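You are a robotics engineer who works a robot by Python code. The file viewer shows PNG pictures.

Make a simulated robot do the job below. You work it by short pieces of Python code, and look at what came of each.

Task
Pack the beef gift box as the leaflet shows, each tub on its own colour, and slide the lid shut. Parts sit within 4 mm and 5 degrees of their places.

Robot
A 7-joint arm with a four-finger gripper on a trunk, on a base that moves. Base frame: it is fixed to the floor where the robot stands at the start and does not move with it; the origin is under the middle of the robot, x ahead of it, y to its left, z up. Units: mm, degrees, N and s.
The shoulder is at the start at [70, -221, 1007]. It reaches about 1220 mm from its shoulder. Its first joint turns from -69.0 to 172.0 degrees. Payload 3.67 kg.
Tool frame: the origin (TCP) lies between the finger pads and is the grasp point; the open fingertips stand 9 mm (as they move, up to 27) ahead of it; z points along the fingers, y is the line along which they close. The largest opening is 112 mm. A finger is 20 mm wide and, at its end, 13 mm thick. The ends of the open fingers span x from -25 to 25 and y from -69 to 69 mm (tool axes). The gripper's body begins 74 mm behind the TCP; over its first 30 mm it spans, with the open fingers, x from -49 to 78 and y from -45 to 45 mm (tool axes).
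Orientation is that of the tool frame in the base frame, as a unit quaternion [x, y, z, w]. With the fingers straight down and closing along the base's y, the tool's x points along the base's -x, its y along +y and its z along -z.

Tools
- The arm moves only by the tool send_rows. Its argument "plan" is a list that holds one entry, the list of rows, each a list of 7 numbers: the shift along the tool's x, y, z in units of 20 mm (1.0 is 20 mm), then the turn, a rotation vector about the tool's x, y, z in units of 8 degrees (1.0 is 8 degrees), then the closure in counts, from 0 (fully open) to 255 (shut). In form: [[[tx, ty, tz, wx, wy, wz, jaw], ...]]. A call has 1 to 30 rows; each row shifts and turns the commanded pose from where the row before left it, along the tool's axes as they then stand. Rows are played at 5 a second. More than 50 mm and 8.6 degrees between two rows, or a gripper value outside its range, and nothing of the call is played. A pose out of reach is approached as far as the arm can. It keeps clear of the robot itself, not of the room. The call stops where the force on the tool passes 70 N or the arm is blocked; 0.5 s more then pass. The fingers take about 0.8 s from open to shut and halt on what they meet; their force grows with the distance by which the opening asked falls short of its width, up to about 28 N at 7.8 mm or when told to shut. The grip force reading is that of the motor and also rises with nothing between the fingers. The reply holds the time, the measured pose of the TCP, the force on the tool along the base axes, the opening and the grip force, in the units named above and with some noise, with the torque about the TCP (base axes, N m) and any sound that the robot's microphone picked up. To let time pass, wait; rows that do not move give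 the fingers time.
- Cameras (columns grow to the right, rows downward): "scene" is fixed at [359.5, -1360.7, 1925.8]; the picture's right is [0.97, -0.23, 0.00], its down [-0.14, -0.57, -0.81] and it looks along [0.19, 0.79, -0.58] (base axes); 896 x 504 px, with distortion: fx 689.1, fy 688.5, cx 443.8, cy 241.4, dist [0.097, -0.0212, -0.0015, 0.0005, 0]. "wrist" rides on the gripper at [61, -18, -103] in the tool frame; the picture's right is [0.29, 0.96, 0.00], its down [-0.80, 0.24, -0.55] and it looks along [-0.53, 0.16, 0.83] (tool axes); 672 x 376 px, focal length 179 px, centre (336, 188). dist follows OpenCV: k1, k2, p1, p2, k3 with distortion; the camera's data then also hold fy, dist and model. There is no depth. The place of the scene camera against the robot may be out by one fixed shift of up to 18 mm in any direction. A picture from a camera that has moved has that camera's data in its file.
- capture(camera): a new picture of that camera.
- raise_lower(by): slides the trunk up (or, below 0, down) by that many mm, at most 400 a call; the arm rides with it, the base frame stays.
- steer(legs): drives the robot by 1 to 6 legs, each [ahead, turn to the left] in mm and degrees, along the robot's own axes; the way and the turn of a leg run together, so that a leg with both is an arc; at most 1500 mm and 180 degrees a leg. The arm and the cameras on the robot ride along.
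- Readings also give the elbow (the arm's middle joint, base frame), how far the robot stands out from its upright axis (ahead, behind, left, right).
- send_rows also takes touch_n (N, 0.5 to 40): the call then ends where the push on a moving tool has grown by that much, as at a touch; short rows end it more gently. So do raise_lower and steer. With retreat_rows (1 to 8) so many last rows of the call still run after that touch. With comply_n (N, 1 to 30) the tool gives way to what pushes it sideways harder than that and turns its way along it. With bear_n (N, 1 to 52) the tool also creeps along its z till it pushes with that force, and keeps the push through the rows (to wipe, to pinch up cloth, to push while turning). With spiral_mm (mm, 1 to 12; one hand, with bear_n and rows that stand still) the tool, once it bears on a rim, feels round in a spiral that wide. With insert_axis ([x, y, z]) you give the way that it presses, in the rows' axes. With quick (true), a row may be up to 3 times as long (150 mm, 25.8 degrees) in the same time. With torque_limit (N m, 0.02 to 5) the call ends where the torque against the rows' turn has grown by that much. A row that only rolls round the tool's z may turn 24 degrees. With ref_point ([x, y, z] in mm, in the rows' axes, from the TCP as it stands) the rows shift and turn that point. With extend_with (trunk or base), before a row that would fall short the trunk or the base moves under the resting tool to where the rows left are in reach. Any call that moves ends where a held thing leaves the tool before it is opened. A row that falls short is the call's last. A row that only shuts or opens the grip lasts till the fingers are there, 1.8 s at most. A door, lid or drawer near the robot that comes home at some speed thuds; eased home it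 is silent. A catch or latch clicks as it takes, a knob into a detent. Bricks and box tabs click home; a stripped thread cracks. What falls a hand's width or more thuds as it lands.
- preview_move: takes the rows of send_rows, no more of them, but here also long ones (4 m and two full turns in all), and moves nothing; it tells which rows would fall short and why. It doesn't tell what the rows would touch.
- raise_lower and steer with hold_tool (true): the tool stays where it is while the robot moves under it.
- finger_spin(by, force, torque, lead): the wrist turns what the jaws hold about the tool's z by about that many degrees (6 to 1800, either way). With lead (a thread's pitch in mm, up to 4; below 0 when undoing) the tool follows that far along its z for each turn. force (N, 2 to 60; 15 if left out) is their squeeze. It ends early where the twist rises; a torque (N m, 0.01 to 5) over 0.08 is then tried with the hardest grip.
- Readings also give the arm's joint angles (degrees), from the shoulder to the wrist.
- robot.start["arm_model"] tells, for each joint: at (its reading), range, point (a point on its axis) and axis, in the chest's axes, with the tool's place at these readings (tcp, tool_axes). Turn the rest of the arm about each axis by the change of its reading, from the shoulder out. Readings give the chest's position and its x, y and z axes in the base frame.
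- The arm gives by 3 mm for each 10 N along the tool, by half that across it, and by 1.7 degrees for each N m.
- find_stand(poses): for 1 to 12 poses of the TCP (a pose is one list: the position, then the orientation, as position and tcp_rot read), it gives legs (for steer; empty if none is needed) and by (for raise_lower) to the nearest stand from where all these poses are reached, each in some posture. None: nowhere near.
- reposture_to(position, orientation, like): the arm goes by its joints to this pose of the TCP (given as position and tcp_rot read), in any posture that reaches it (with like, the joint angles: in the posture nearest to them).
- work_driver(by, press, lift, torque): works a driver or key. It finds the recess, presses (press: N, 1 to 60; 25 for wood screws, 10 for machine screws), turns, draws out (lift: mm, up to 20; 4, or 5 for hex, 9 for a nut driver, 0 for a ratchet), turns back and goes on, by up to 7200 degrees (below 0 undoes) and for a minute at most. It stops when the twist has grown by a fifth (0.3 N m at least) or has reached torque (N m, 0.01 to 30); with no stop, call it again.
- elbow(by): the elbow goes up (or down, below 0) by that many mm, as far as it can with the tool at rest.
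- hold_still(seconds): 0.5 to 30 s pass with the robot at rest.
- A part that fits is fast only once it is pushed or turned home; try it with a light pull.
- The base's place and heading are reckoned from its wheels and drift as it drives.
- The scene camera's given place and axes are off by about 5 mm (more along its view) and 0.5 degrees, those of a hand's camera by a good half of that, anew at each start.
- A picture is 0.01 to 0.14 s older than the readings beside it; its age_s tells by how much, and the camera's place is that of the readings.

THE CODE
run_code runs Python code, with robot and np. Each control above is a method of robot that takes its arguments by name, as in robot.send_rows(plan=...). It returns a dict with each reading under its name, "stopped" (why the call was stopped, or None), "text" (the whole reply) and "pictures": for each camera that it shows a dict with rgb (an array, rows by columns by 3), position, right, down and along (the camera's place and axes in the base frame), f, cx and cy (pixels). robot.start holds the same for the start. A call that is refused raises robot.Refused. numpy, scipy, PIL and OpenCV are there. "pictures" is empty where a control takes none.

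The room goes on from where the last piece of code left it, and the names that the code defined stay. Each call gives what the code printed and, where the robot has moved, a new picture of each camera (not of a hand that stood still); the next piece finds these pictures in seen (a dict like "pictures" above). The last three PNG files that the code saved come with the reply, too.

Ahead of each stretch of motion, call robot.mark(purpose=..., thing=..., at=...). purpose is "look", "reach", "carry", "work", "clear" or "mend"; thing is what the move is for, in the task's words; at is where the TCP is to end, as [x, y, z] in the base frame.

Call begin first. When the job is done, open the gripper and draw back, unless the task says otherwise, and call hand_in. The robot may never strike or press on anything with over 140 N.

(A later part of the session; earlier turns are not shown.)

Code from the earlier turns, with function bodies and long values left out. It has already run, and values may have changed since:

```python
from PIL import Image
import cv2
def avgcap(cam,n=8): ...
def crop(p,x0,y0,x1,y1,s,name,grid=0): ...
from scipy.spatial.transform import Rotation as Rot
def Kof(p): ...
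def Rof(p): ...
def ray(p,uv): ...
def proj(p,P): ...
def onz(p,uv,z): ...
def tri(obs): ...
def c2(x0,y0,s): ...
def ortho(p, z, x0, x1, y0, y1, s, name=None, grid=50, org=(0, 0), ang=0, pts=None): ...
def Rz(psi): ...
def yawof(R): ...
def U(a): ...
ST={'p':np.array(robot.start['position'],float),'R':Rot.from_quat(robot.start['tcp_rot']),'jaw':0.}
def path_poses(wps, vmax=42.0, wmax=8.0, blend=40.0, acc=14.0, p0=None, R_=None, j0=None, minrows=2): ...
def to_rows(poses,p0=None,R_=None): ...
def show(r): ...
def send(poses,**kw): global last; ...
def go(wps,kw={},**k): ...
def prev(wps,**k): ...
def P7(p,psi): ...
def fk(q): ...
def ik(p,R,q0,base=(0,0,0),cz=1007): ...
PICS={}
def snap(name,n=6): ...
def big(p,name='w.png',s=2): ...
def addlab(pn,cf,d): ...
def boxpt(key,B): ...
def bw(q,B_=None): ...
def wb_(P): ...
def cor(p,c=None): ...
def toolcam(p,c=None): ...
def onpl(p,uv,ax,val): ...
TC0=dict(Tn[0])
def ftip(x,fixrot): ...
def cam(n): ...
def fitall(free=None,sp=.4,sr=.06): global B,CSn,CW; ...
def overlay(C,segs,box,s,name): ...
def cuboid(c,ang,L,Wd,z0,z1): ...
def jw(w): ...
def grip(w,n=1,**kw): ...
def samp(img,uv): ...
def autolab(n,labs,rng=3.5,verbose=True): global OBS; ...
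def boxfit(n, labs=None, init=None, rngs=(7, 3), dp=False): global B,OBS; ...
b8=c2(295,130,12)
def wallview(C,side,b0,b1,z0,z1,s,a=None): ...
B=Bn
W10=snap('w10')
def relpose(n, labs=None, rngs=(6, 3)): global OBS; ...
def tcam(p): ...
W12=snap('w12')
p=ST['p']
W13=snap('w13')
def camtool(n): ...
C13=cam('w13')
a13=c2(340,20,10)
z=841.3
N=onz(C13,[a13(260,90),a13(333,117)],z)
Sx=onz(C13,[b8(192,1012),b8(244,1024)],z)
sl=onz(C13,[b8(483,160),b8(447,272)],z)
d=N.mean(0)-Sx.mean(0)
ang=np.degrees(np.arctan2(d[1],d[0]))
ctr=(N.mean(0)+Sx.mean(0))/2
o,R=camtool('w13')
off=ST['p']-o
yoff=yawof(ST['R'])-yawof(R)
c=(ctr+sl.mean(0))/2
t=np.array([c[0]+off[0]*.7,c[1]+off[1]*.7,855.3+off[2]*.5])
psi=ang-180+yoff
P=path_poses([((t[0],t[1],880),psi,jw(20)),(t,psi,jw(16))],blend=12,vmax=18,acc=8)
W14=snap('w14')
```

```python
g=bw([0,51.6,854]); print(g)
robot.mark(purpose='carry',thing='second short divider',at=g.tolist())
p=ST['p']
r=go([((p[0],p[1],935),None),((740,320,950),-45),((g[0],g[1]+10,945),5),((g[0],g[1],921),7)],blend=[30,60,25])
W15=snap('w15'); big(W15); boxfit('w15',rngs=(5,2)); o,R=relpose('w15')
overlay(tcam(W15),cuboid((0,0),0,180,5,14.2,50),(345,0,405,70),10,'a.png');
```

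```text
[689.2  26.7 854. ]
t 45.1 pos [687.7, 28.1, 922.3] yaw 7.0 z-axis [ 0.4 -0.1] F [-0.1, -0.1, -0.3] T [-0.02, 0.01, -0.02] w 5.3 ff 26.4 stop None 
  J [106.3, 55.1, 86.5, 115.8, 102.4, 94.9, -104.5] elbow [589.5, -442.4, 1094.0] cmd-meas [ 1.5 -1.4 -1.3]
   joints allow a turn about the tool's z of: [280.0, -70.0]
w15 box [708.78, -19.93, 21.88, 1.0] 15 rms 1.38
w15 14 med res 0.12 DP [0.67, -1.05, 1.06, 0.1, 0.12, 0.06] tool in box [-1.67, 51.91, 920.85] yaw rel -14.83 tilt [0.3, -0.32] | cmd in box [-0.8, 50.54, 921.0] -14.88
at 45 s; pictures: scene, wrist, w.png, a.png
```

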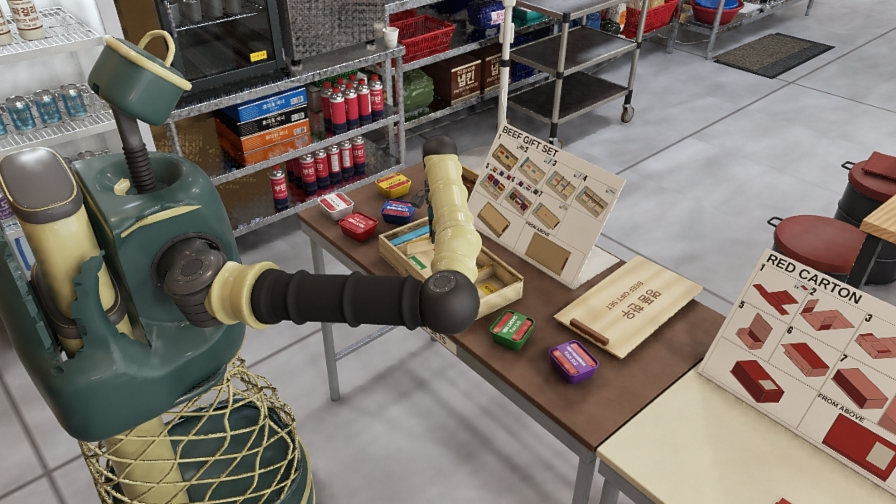

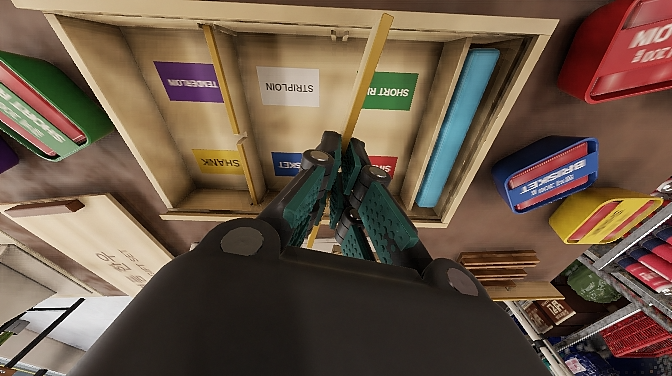

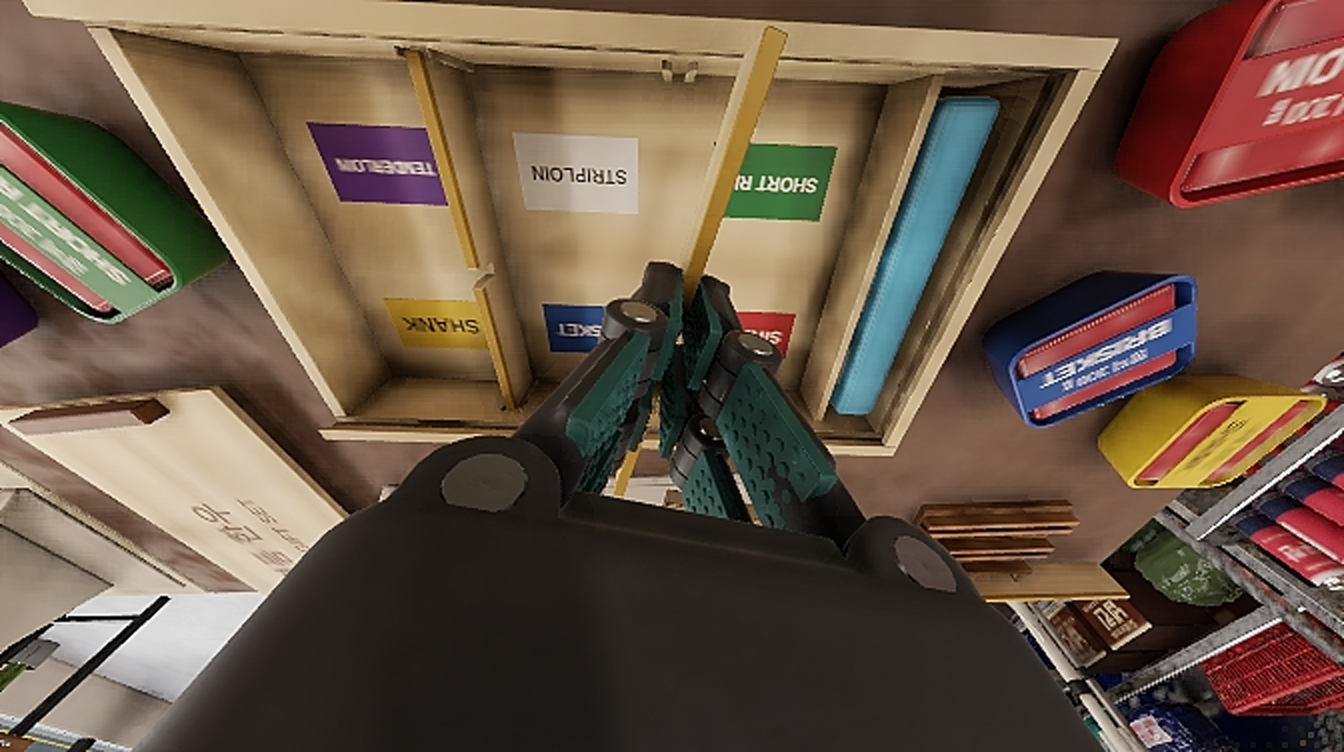

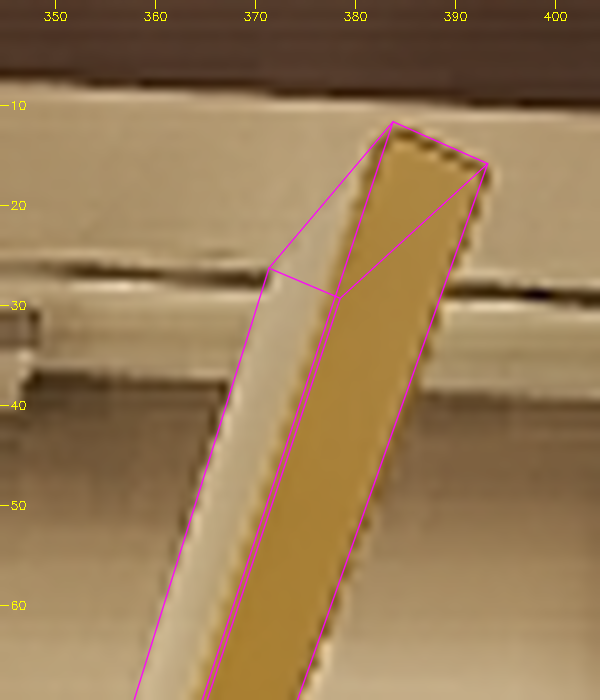

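```python
A0=B['ang']
t=bw([0.0,50.8,894.5])
r=go([(t+[0,0,4.5],A0-11),(t,A0+.1)],blend=5,vmax=14,wmax=3.5,acc=6)
W16=snap('w16'); big(W16); 
boxfit('w16',rngs=(4,2)); o,R=relpose('w16')
crop(W16,335,0,425,70,10,'a.png',10);
```

```text
t 47.0 pos [690.3, 26.4, 894.2] yaw 22.1 z-axis [0.2 0. ] F [0.4, -0.1, -0.4] T [-0.01, 0.05, 0.02] w 5.3 ff 26.4 stop None 
  J [103.8, 55.6, 86.4, 116.5, 100.1, 93.5, -119.4] elbow [589.2, -443.1, 1078.4] cmd-meas [-0.5  0.8  0.3]
   joints allow a turn about the tool's z of: [290.0, -50.0]
w16 box [709.08, -19.91, 21.95, 0.77] 10 rms 0.69
w16 12 med res 0.12 DP [0.36, -0.25, 1.04, -0.1, 0.07, 0.04] tool in box [-0.61, 50.83, 893.32] yaw rel 0.19 tilt [0.27, -0.19] | cmd in box [-0.22, 50.89, 894.5] 0.03
at 47 s; pictures: scene, wrist, w.png, a.png
```

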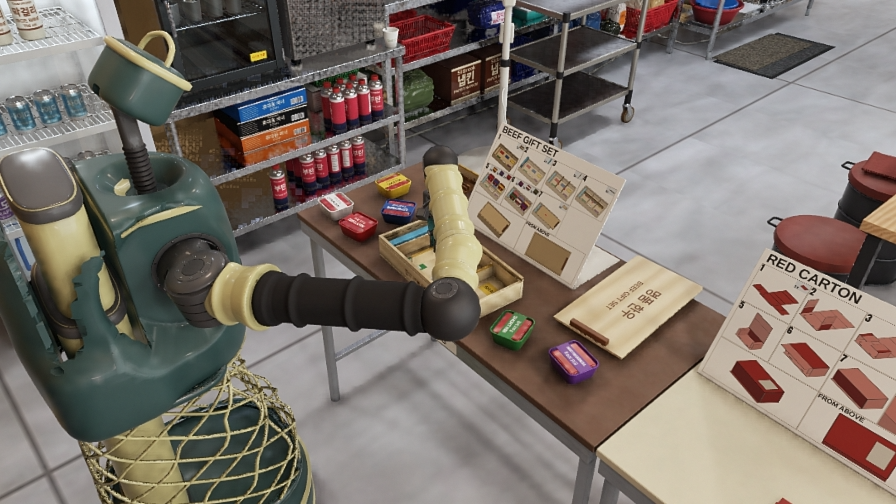

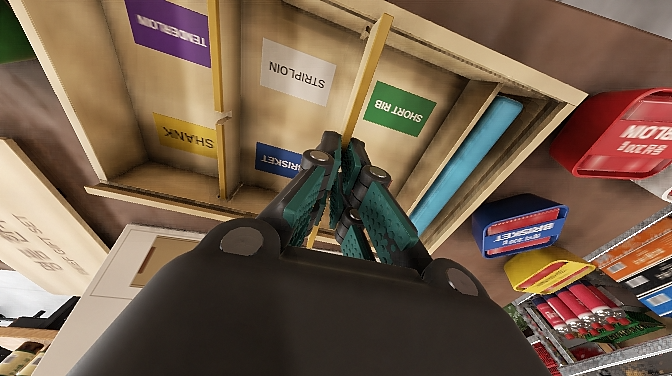

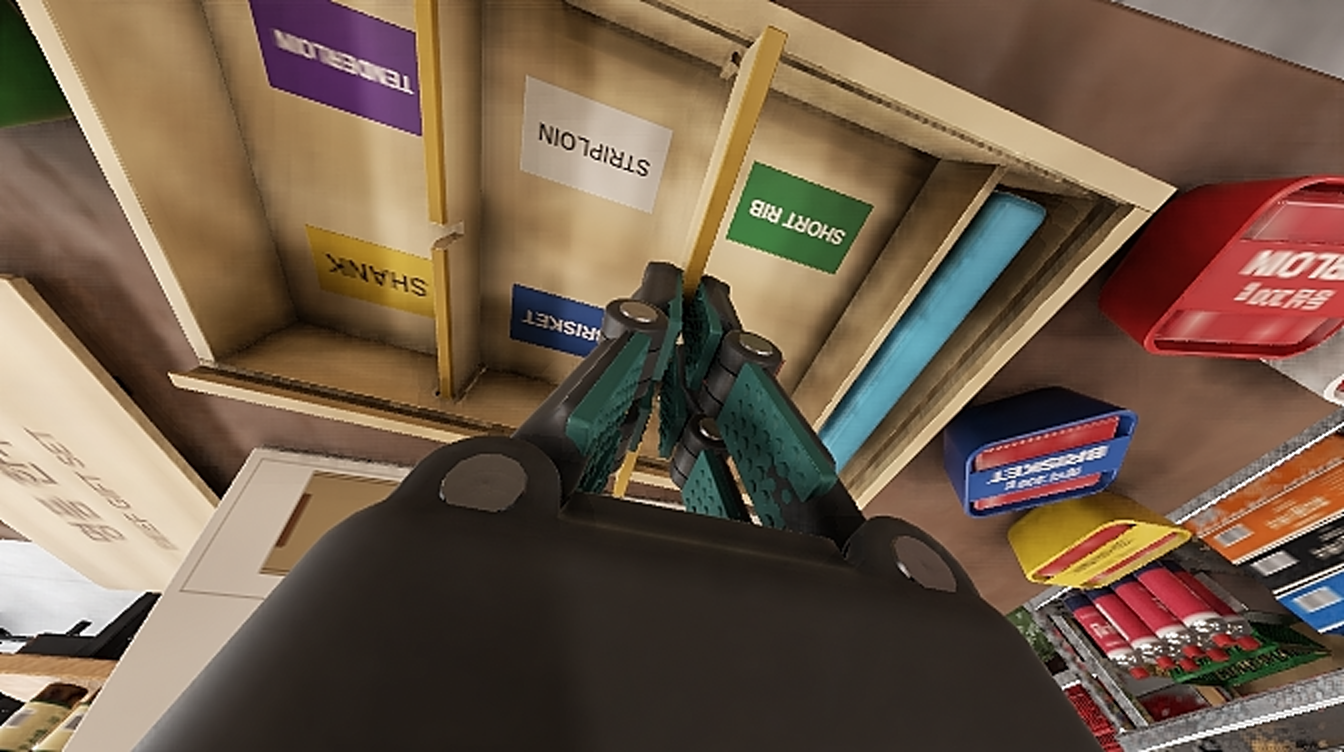

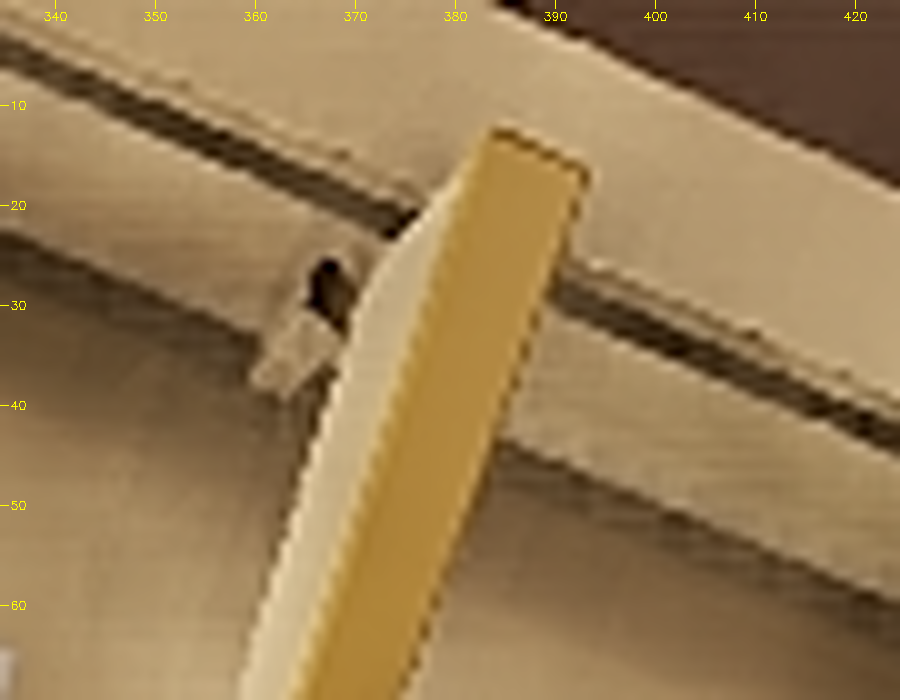

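```python
t=bw([0,51.6,851.5])
r=go([(bw([0,51.7,889]),B['ang']-.1),(t,B['ang']-.1)],blend=3,vmax=5,acc=5,kw=dict(touch_n=5))
W17=snap('w17'); big(W17); boxfit('w17',rngs=(4,2)); o,R=relpose('w17')
# the long divider in the rack, from earlier pictures
crop(W13,375,0,480,170,7,'a.png',10); crop(W10,480,240,630,310,9,'b.png',10);
```

```text
t 49.8 pos [689.4, 27.3, 854.6] yaw 22.0 z-axis [0.3 0.1] F [-0.5, 0.5, 1.3] T [0.04, 0.02, 0.02] w 5.3 ff 26.0 stop stopped in row 10: the force on the tool changed by as much as was asked; the commanded pose now lies on the row's line, as far along as the tool got 
  J [101.7, 55.8, 84.3, 117.3, 97.3, 90.4, -119.2] elbow [592.1, -444.4, 1067.6] cmd-meas [0. 0. 0.]
   joints allow a turn about the tool's z of: [290.0, -50.0] | stopped in row 10: the force on the tool changed by as much as was asked; the commanded pose now lies on the row's line, as far along as the tool got
w17 box [707.45, -20.25, 21.97, 1.78] 10 rms 0.24
w17 10 med res 0.07 DP [-0.52, -1.22, 1.4, 0.07, -0.13, -0.11] tool in box [-0.0, 51.37, 852.39] yaw rel 0.11 tilt [0.23, -0.0] | cmd in box [1.05, 50.85, 854.6] 0.04
at 50 s; pictures: scene, wrist, w.png, a.png, b.png
```

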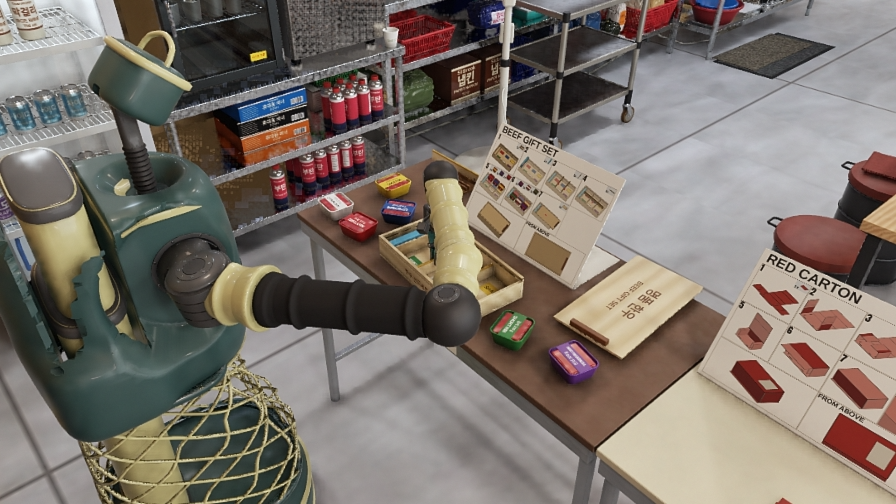

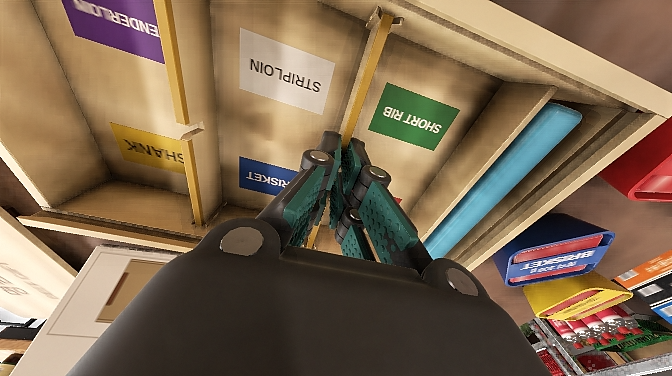

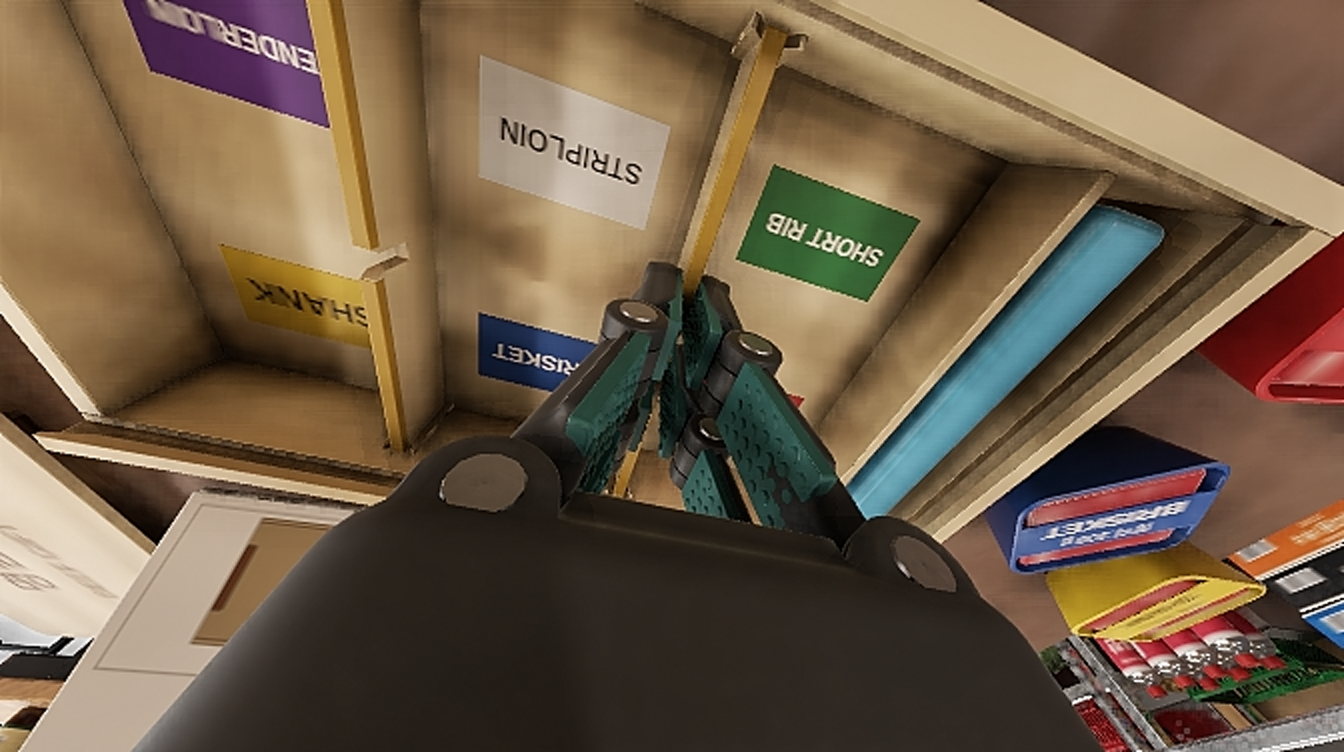

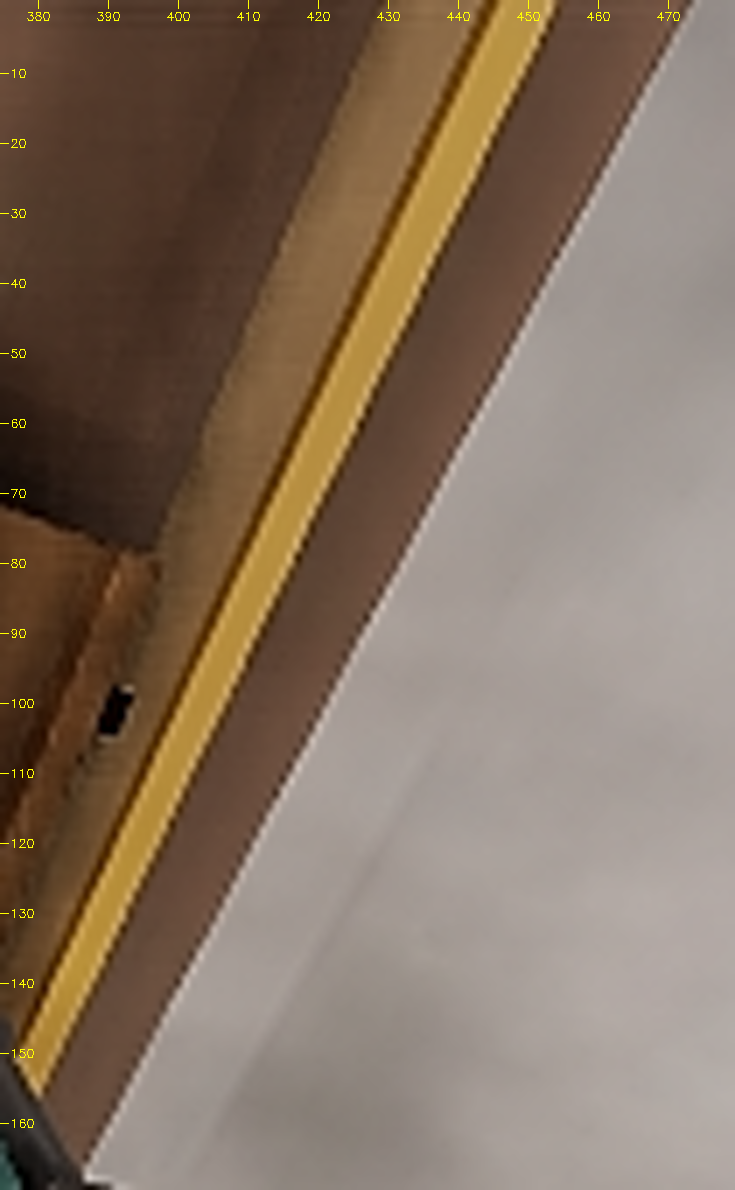

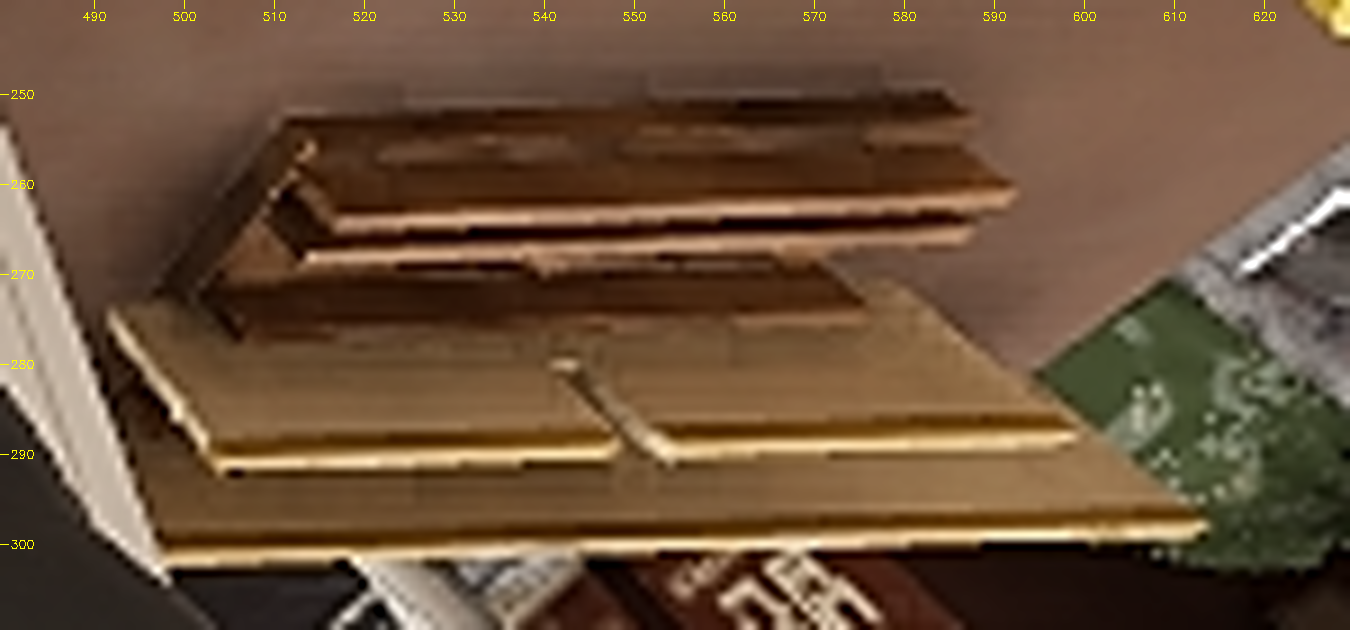

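```python
prev([((689,27,940),22),((870,465,940),-62.5),((870,465,855),-62.5)])
robot.mark(purpose='clear',thing='second short divider',at=(ST['p']+[0,0,60]).tolist())
p=ST['p']; 
r=send([(p,ST['R'],jw(22))])
robot.mark(purpose='reach',thing='long divider',at=[870.3,465.5,855.5])
r=go([((p[0],p[1],940),None),((760,340,945),-45),((860,455,940),-61,jw(24)),((870.3,465.5,903),-62.5,jw(24))],blend=[30,60,25])
W18=snap('w18'); big(W18)
crop(W18,335,0,415,130,9,'a.png',10); crop(W18,285,130,365,260,9,'b.png',10);
```

```text
every row is in reach
t 50.3 pos [690.2, 27.8, 853.2] yaw 22.0 z-axis [0.3 0.1] F [0.1, 0.3, 0.5] T [-0.01, -0.03, -0.01] w 22.0 ff 0.1 stop None 
  J [101.7, 55.7, 84.2, 117.3, 97.3, 90.4, -119.1] elbow [591.8, -445.9, 1063.6] cmd-meas [-0.8 -0.5  1.4]
   mean force: [-0.55, 0.1, 0.4] | joints allow a turn about the tool's z of: [290.0, -50.0]
t 54.4 pos [870.9, 466.5, 901.3] yaw -62.7 z-axis [-0.1 -0.5] F [0.1, -0.5, 0.1] T [0.02, -0.01, -0.04] w 23.3 ff 0.1 stop None 
  J [100.4, -3.9, 79.8, 34.0, 104.8, 93.0, -58.4] elbow [592.6, 75.6, 1092.0] cmd-meas [-0.6 -1.   1.7]
   joints allow a turn about the tool's z of: [230.0, -110.0]
at 54 s; pictures: scene, wrist, w.png, a.png, b.png
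```

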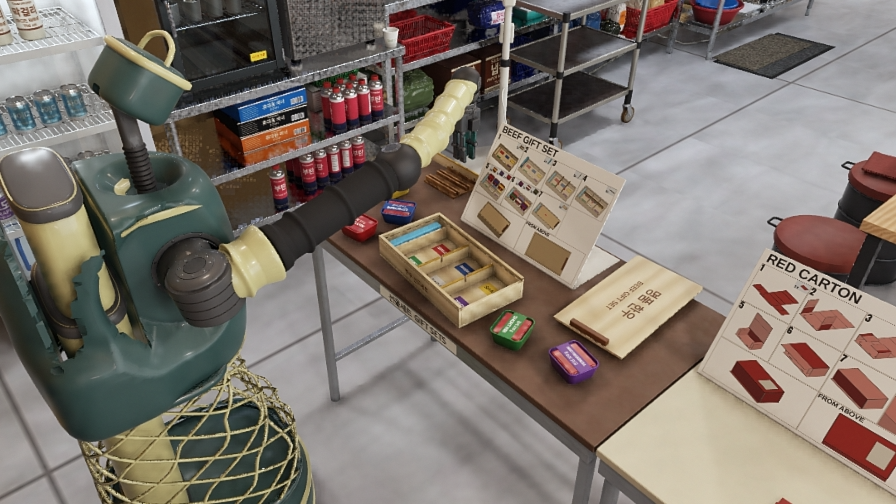

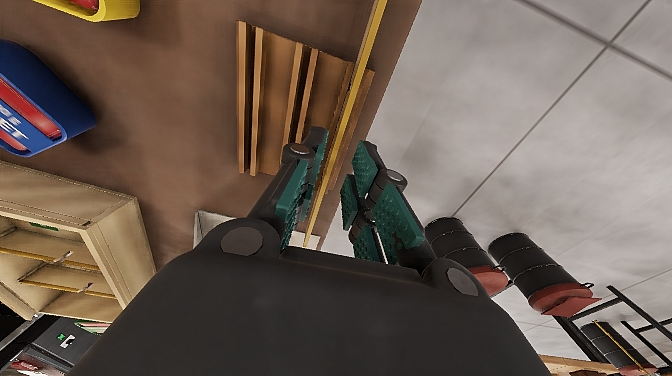

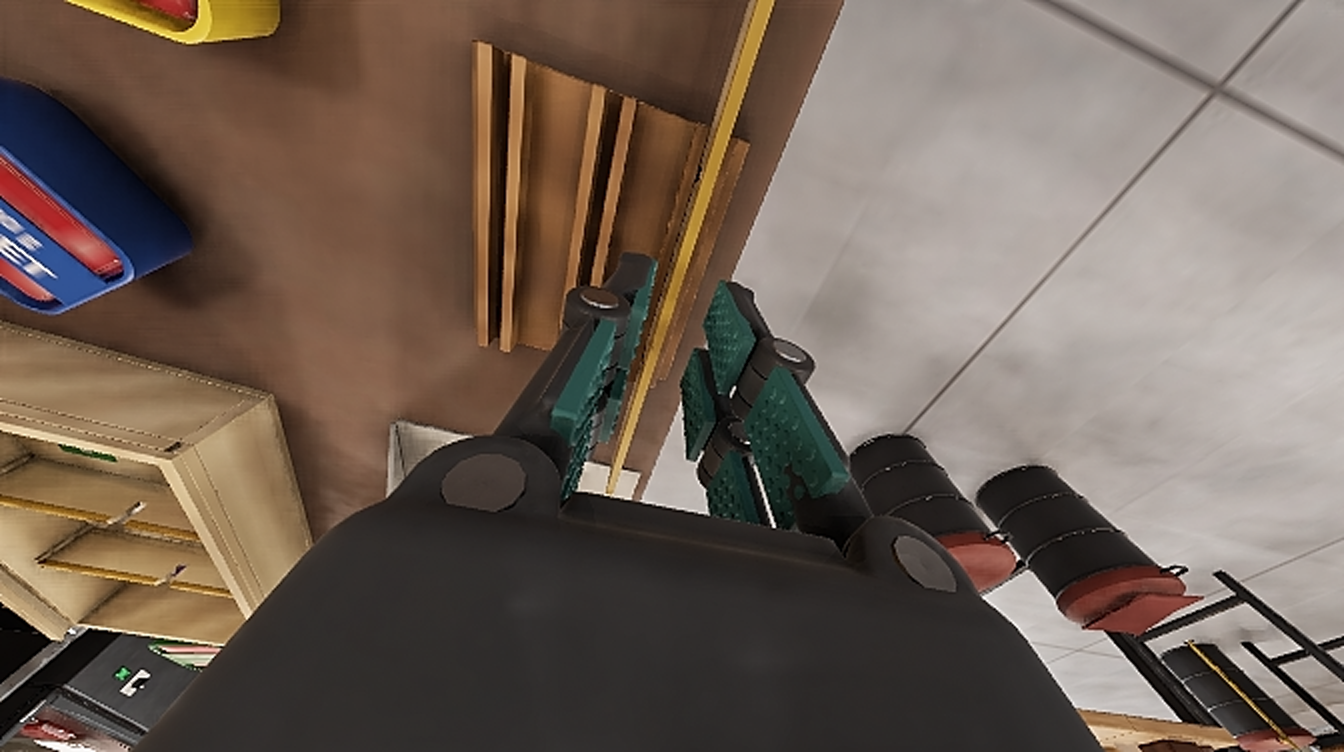

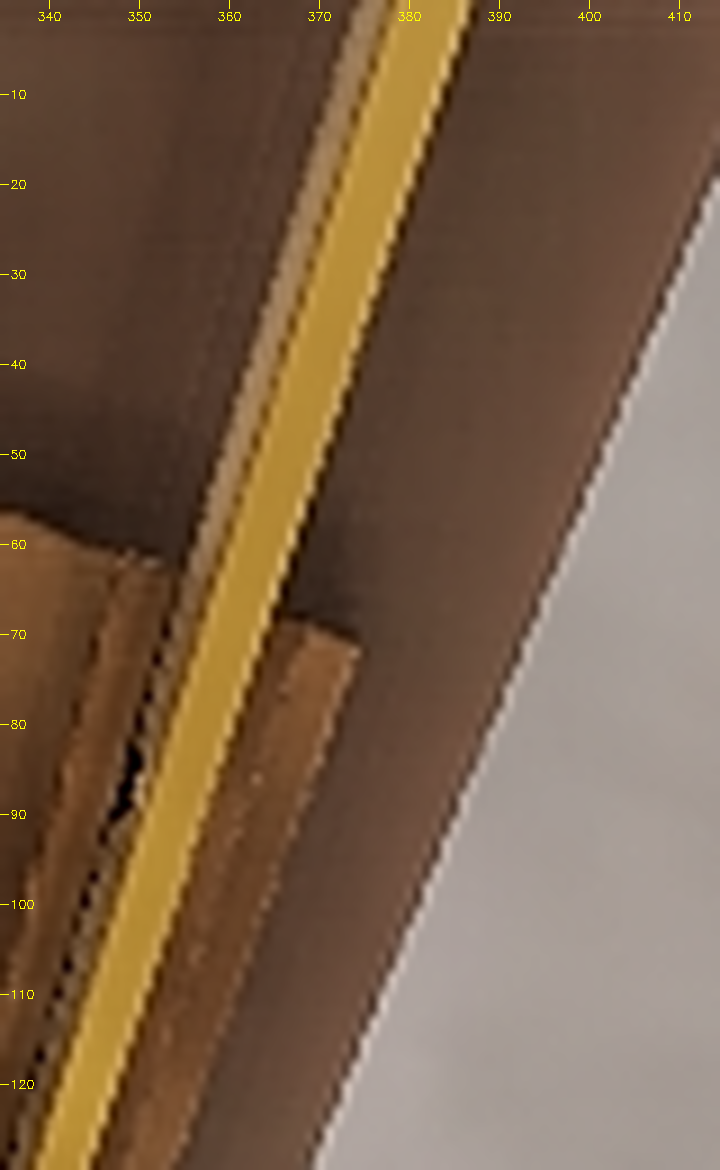

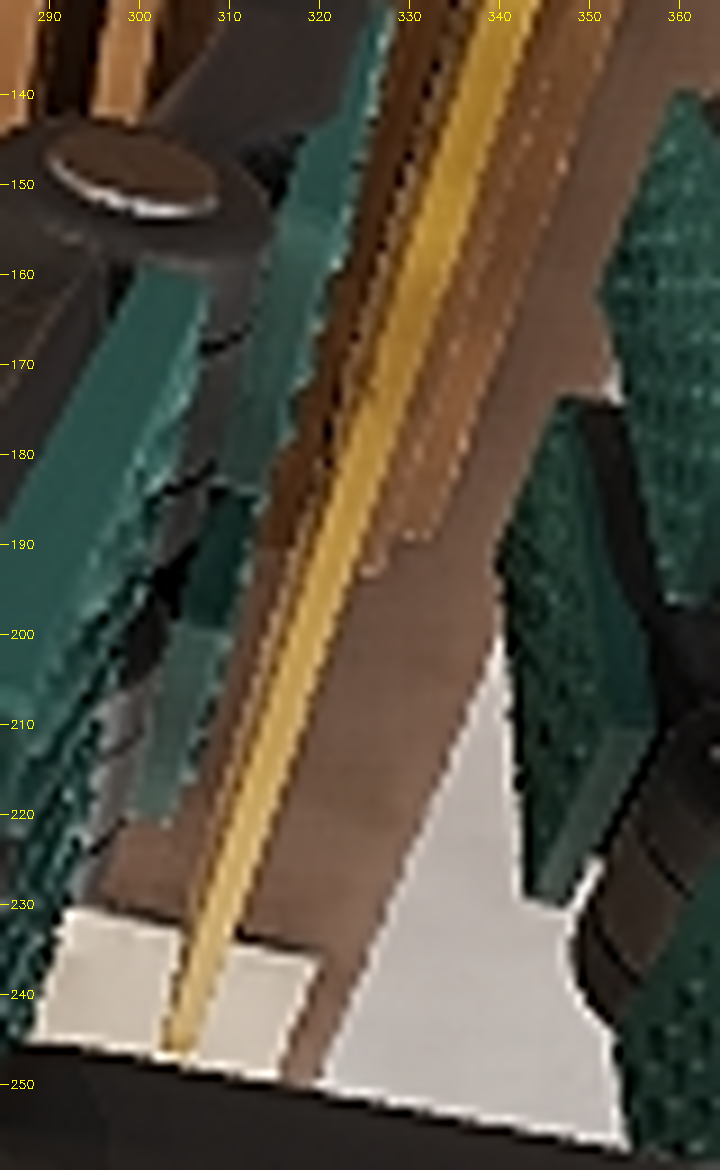

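```python
C18=cam('w18'); a18=c2(335,0,9); b18=c2(285,130,9); z=841.3
e1=onz(C18,[a18(388,10),a18(468,10)],z).mean(0); e2=onz(C18,[b18(172,1040),b18(200,1040)],z).mean(0); e3=onz(C18,[a18(36,1160),a18(92,1160)],z).mean(0)
d=e1-e2; lang=np.degrees(np.arctan2(d[1],d[0])); u=U(lang); v=U(lang-90)
lc=np.array([870.3,465.5,z]); lc=lc+v*((e3-lc)@v); print(lang,lc,[(e-lc)@v for e in(e1,e2,e3)],(e2-lc)@u)
def planeview(C,org,u,s0,s1,z0,z1,s):
    ss=np.arange(s0,s1,1/s); zs=np.arange(z1,z0,-1/s); Z,Sx=np.meshgrid(zs,ss,indexing='ij')
    P=np.array([org[0],org[1],0])+Sx[...,None]*u+Z[...,None]*np.array([0,0,1.]); uv=proj(C,P.reshape(-1,3)).reshape(*Z.shape,2).astype(np.float32)
    im=cv2.remap(C['rgb'],uv[...,0],uv[...,1],cv2.INTER_CUBIC)
    for b in np.arange(np.ceil(s0/10)*10,s1,10): X=int((b-s0)*s); cv2.line(im,(X,0),(X,8),(255,255,0),1); cv2.putText(im,'%d'%b,(X-10,20),0,.33,(255,255,0),1)
    for b in(-151.5,-51.5,51.5,151.5): X=int((b-s0)*s); cv2.line(im,(X,25),(X,60),(255,0,255),1)
    for z in np.arange(np.ceil(z0/10)*10,z1,10): Y=int((z1-z)*s); cv2.line(im,(0,Y),(8,Y),(255,255,0),1); cv2.putText(im,'%d'%z,(10,Y+4),0,.33,(255,255,0),1)
    return im
Image.fromarray(np.vstack([planeview(cam(n),lc-2.5*v,u,-170,170,800,850,4.3) for n in('w2','w8','w9','w13','w14','w15','w1')])).save('a.png')
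```

```text
117.68462360079921 [869.9 465.3 841.3] [np.float64(0.21660065666589914), np.float64(0.21660065666587763), np.float64(-3.855246835228339e-14)] -148.29705276156636
at 54 s; pictures: a.png
```

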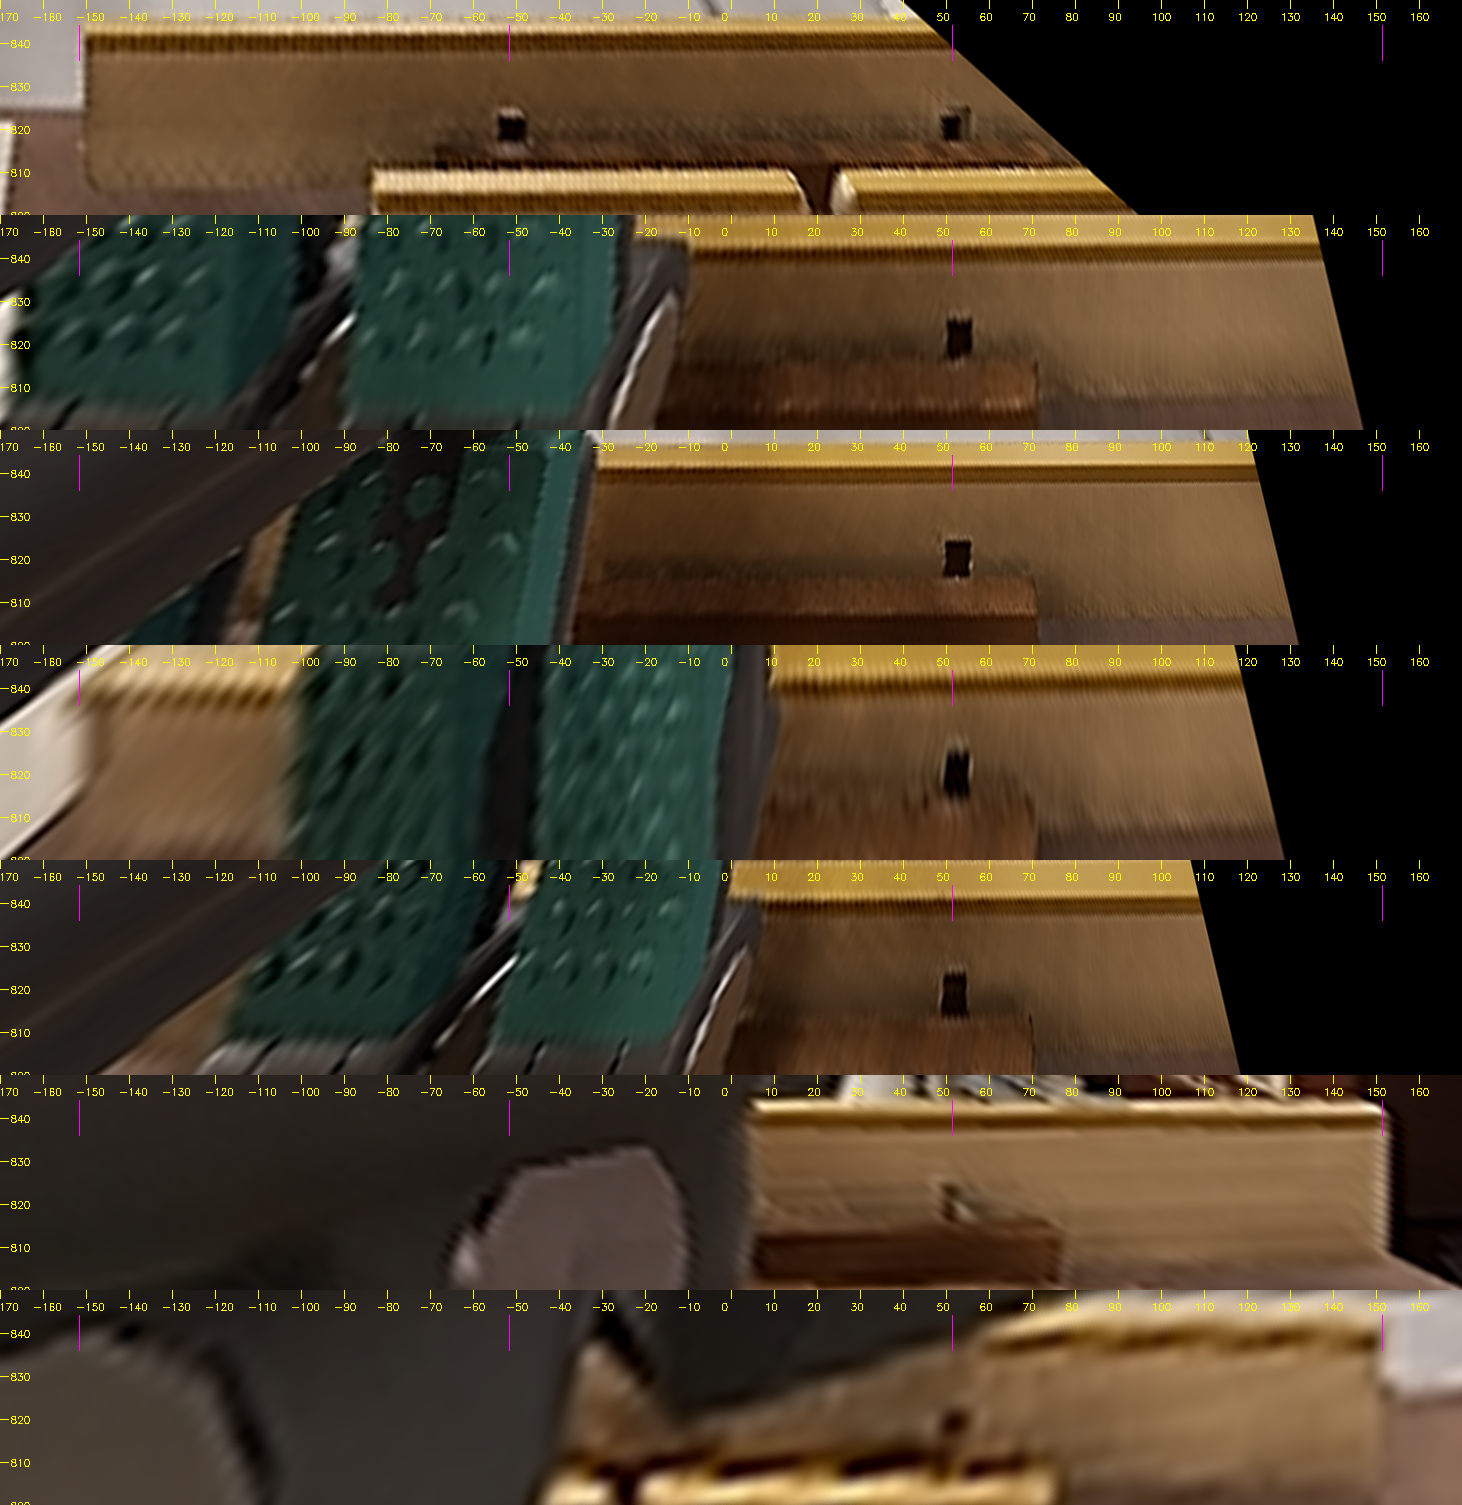

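```python
o,R=camtool('w18'); off=ST['p']-o; yoff=yawof(ST['R'])-yawof(R); print(off,yoff,o)
c=lc+.8*u
t=np.array([c[0]+off[0]*.7,c[1]+off[1]*.7,855.0+off[2]*.8]); psi=lang-180+yoff*.7
print(t,psi)
P=path_poses([((t[0],t[1],880),psi,jw(20)),(t,psi,jw(16))],blend=12,vmax=18,acc=8)
r=send(P+[(t,Rz(psi),255)])
W19=snap('w19'); big(W19); o,R=camtool('w19'); print(o,R.inv().apply(c-o),R.inv().apply(u)*100)
```

```text
[0.1 0.8 2.4] 0.10393770686007997 [870.2 464.7 900.6]
[869.6 466.6 856.9] -62.24262000439873
t 56.3 pos [869.8, 467.7, 854.9] yaw -62.5 z-axis [-0.1  0.1] F [0.0, 0.2, 0.3] T [0.0, -0.02, 0.0] w 5.2 ff 26.3 stop None 
  J [97.9, -3.1, 79.0, 36.2, 103.8, 89.8, -57.3] elbow [599.3, 68.3, 1073.6] cmd-meas [-0.2 -1.1  2. ]
   joints allow a turn about the tool's z of: [230.0, -110.0]
[870.5 467.4 853.8] [-0.8 -1.4 12.5] [100.   -0.4   0.2]
at 56 s; pictures: scene, wrist, w.png
```

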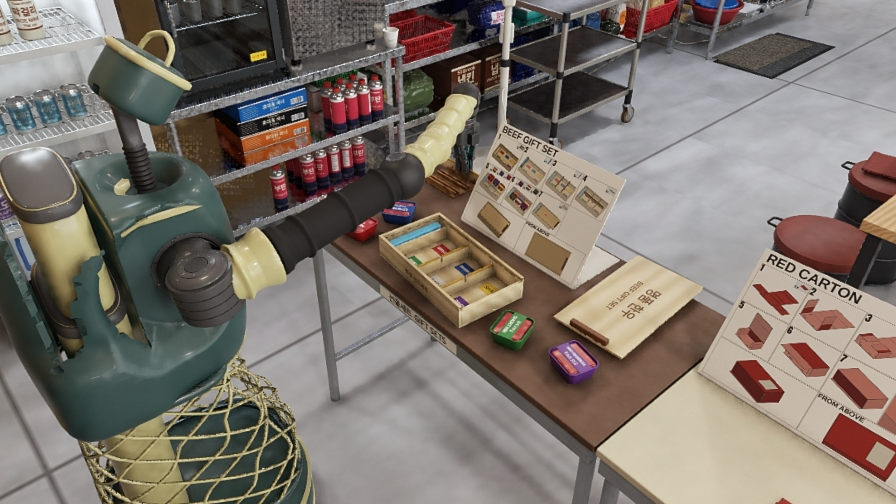

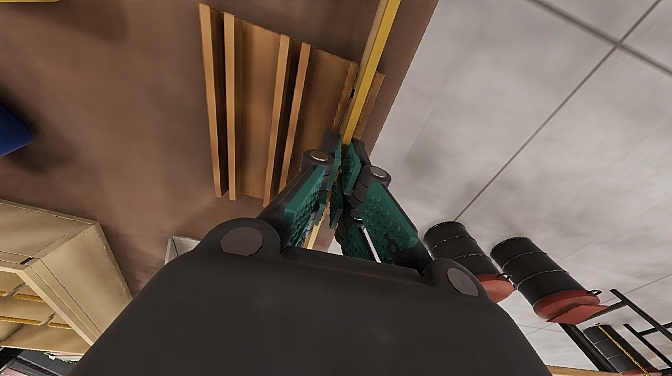

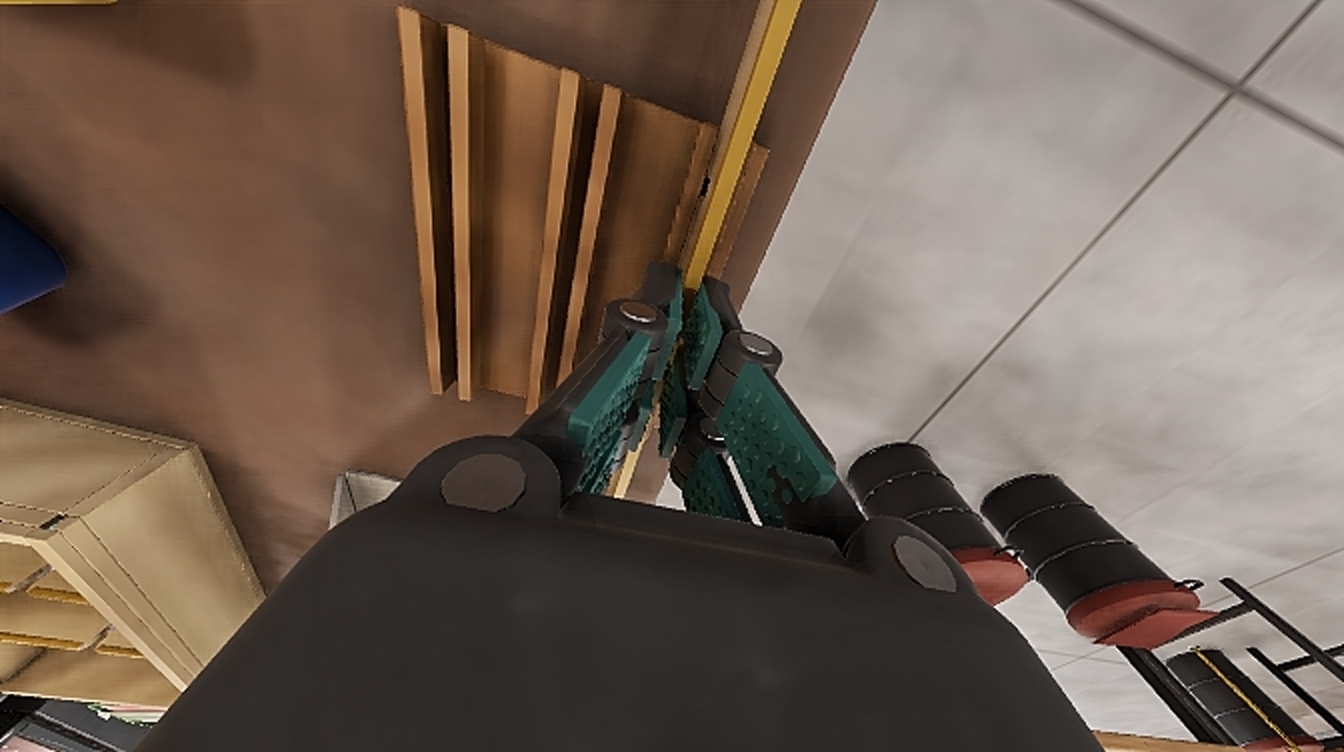

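```python
g=bw([0,0,852]); print(g)
robot.mark(purpose='carry',thing='long divider',at=g.tolist())
p=ST['p']; psi=B['ang']-90
r=go([((p[0],p[1],900),None),((p[0]-22,p[1]+14,940),None),((700,410,948),-64),((g[0],g[1]+25,945),psi),((g[0],g[1]+.8,908),psi)],blend=[14,20,55,25])
W20=snap('w20'); big(W20); boxfit('w20',rngs=(5,2)); o,R=relpose('w20')
```

```text
[707.5 -20.3 852. ]
t 60.7 pos [707.2, -19.0, 908.3] yaw -68.1 z-axis [-0.3 -0.2] F [0.0, 0.4, -0.2] T [-0.02, 0.02, 0.0] w 5.2 ff 26.1 stop None 
  J [111.4, 59.4, 78.5, 115.4, 102.9, 92.1, -35.0] elbow [563.5, -476.2, 1104.9] cmd-meas [ 0.3 -0.5 -0.3]
   joints allow a turn about the tool's z of: [210.0, -130.0]
w20 box [708.64, -21.54, 22.03, 0.6] 10 rms 0.34
w20 10 med res 0.03 DP [-0.84, 0.37, 0.68, -0.19, -0.19, -0.09] tool in box [-1.04, 1.01, 906.06] yaw rel -90.08 tilt [-0.31, 0.17] | cmd in box [-0.32, 2.38, 908.0] -90.06
at 61 s; pictures: scene, wrist, w.png
```

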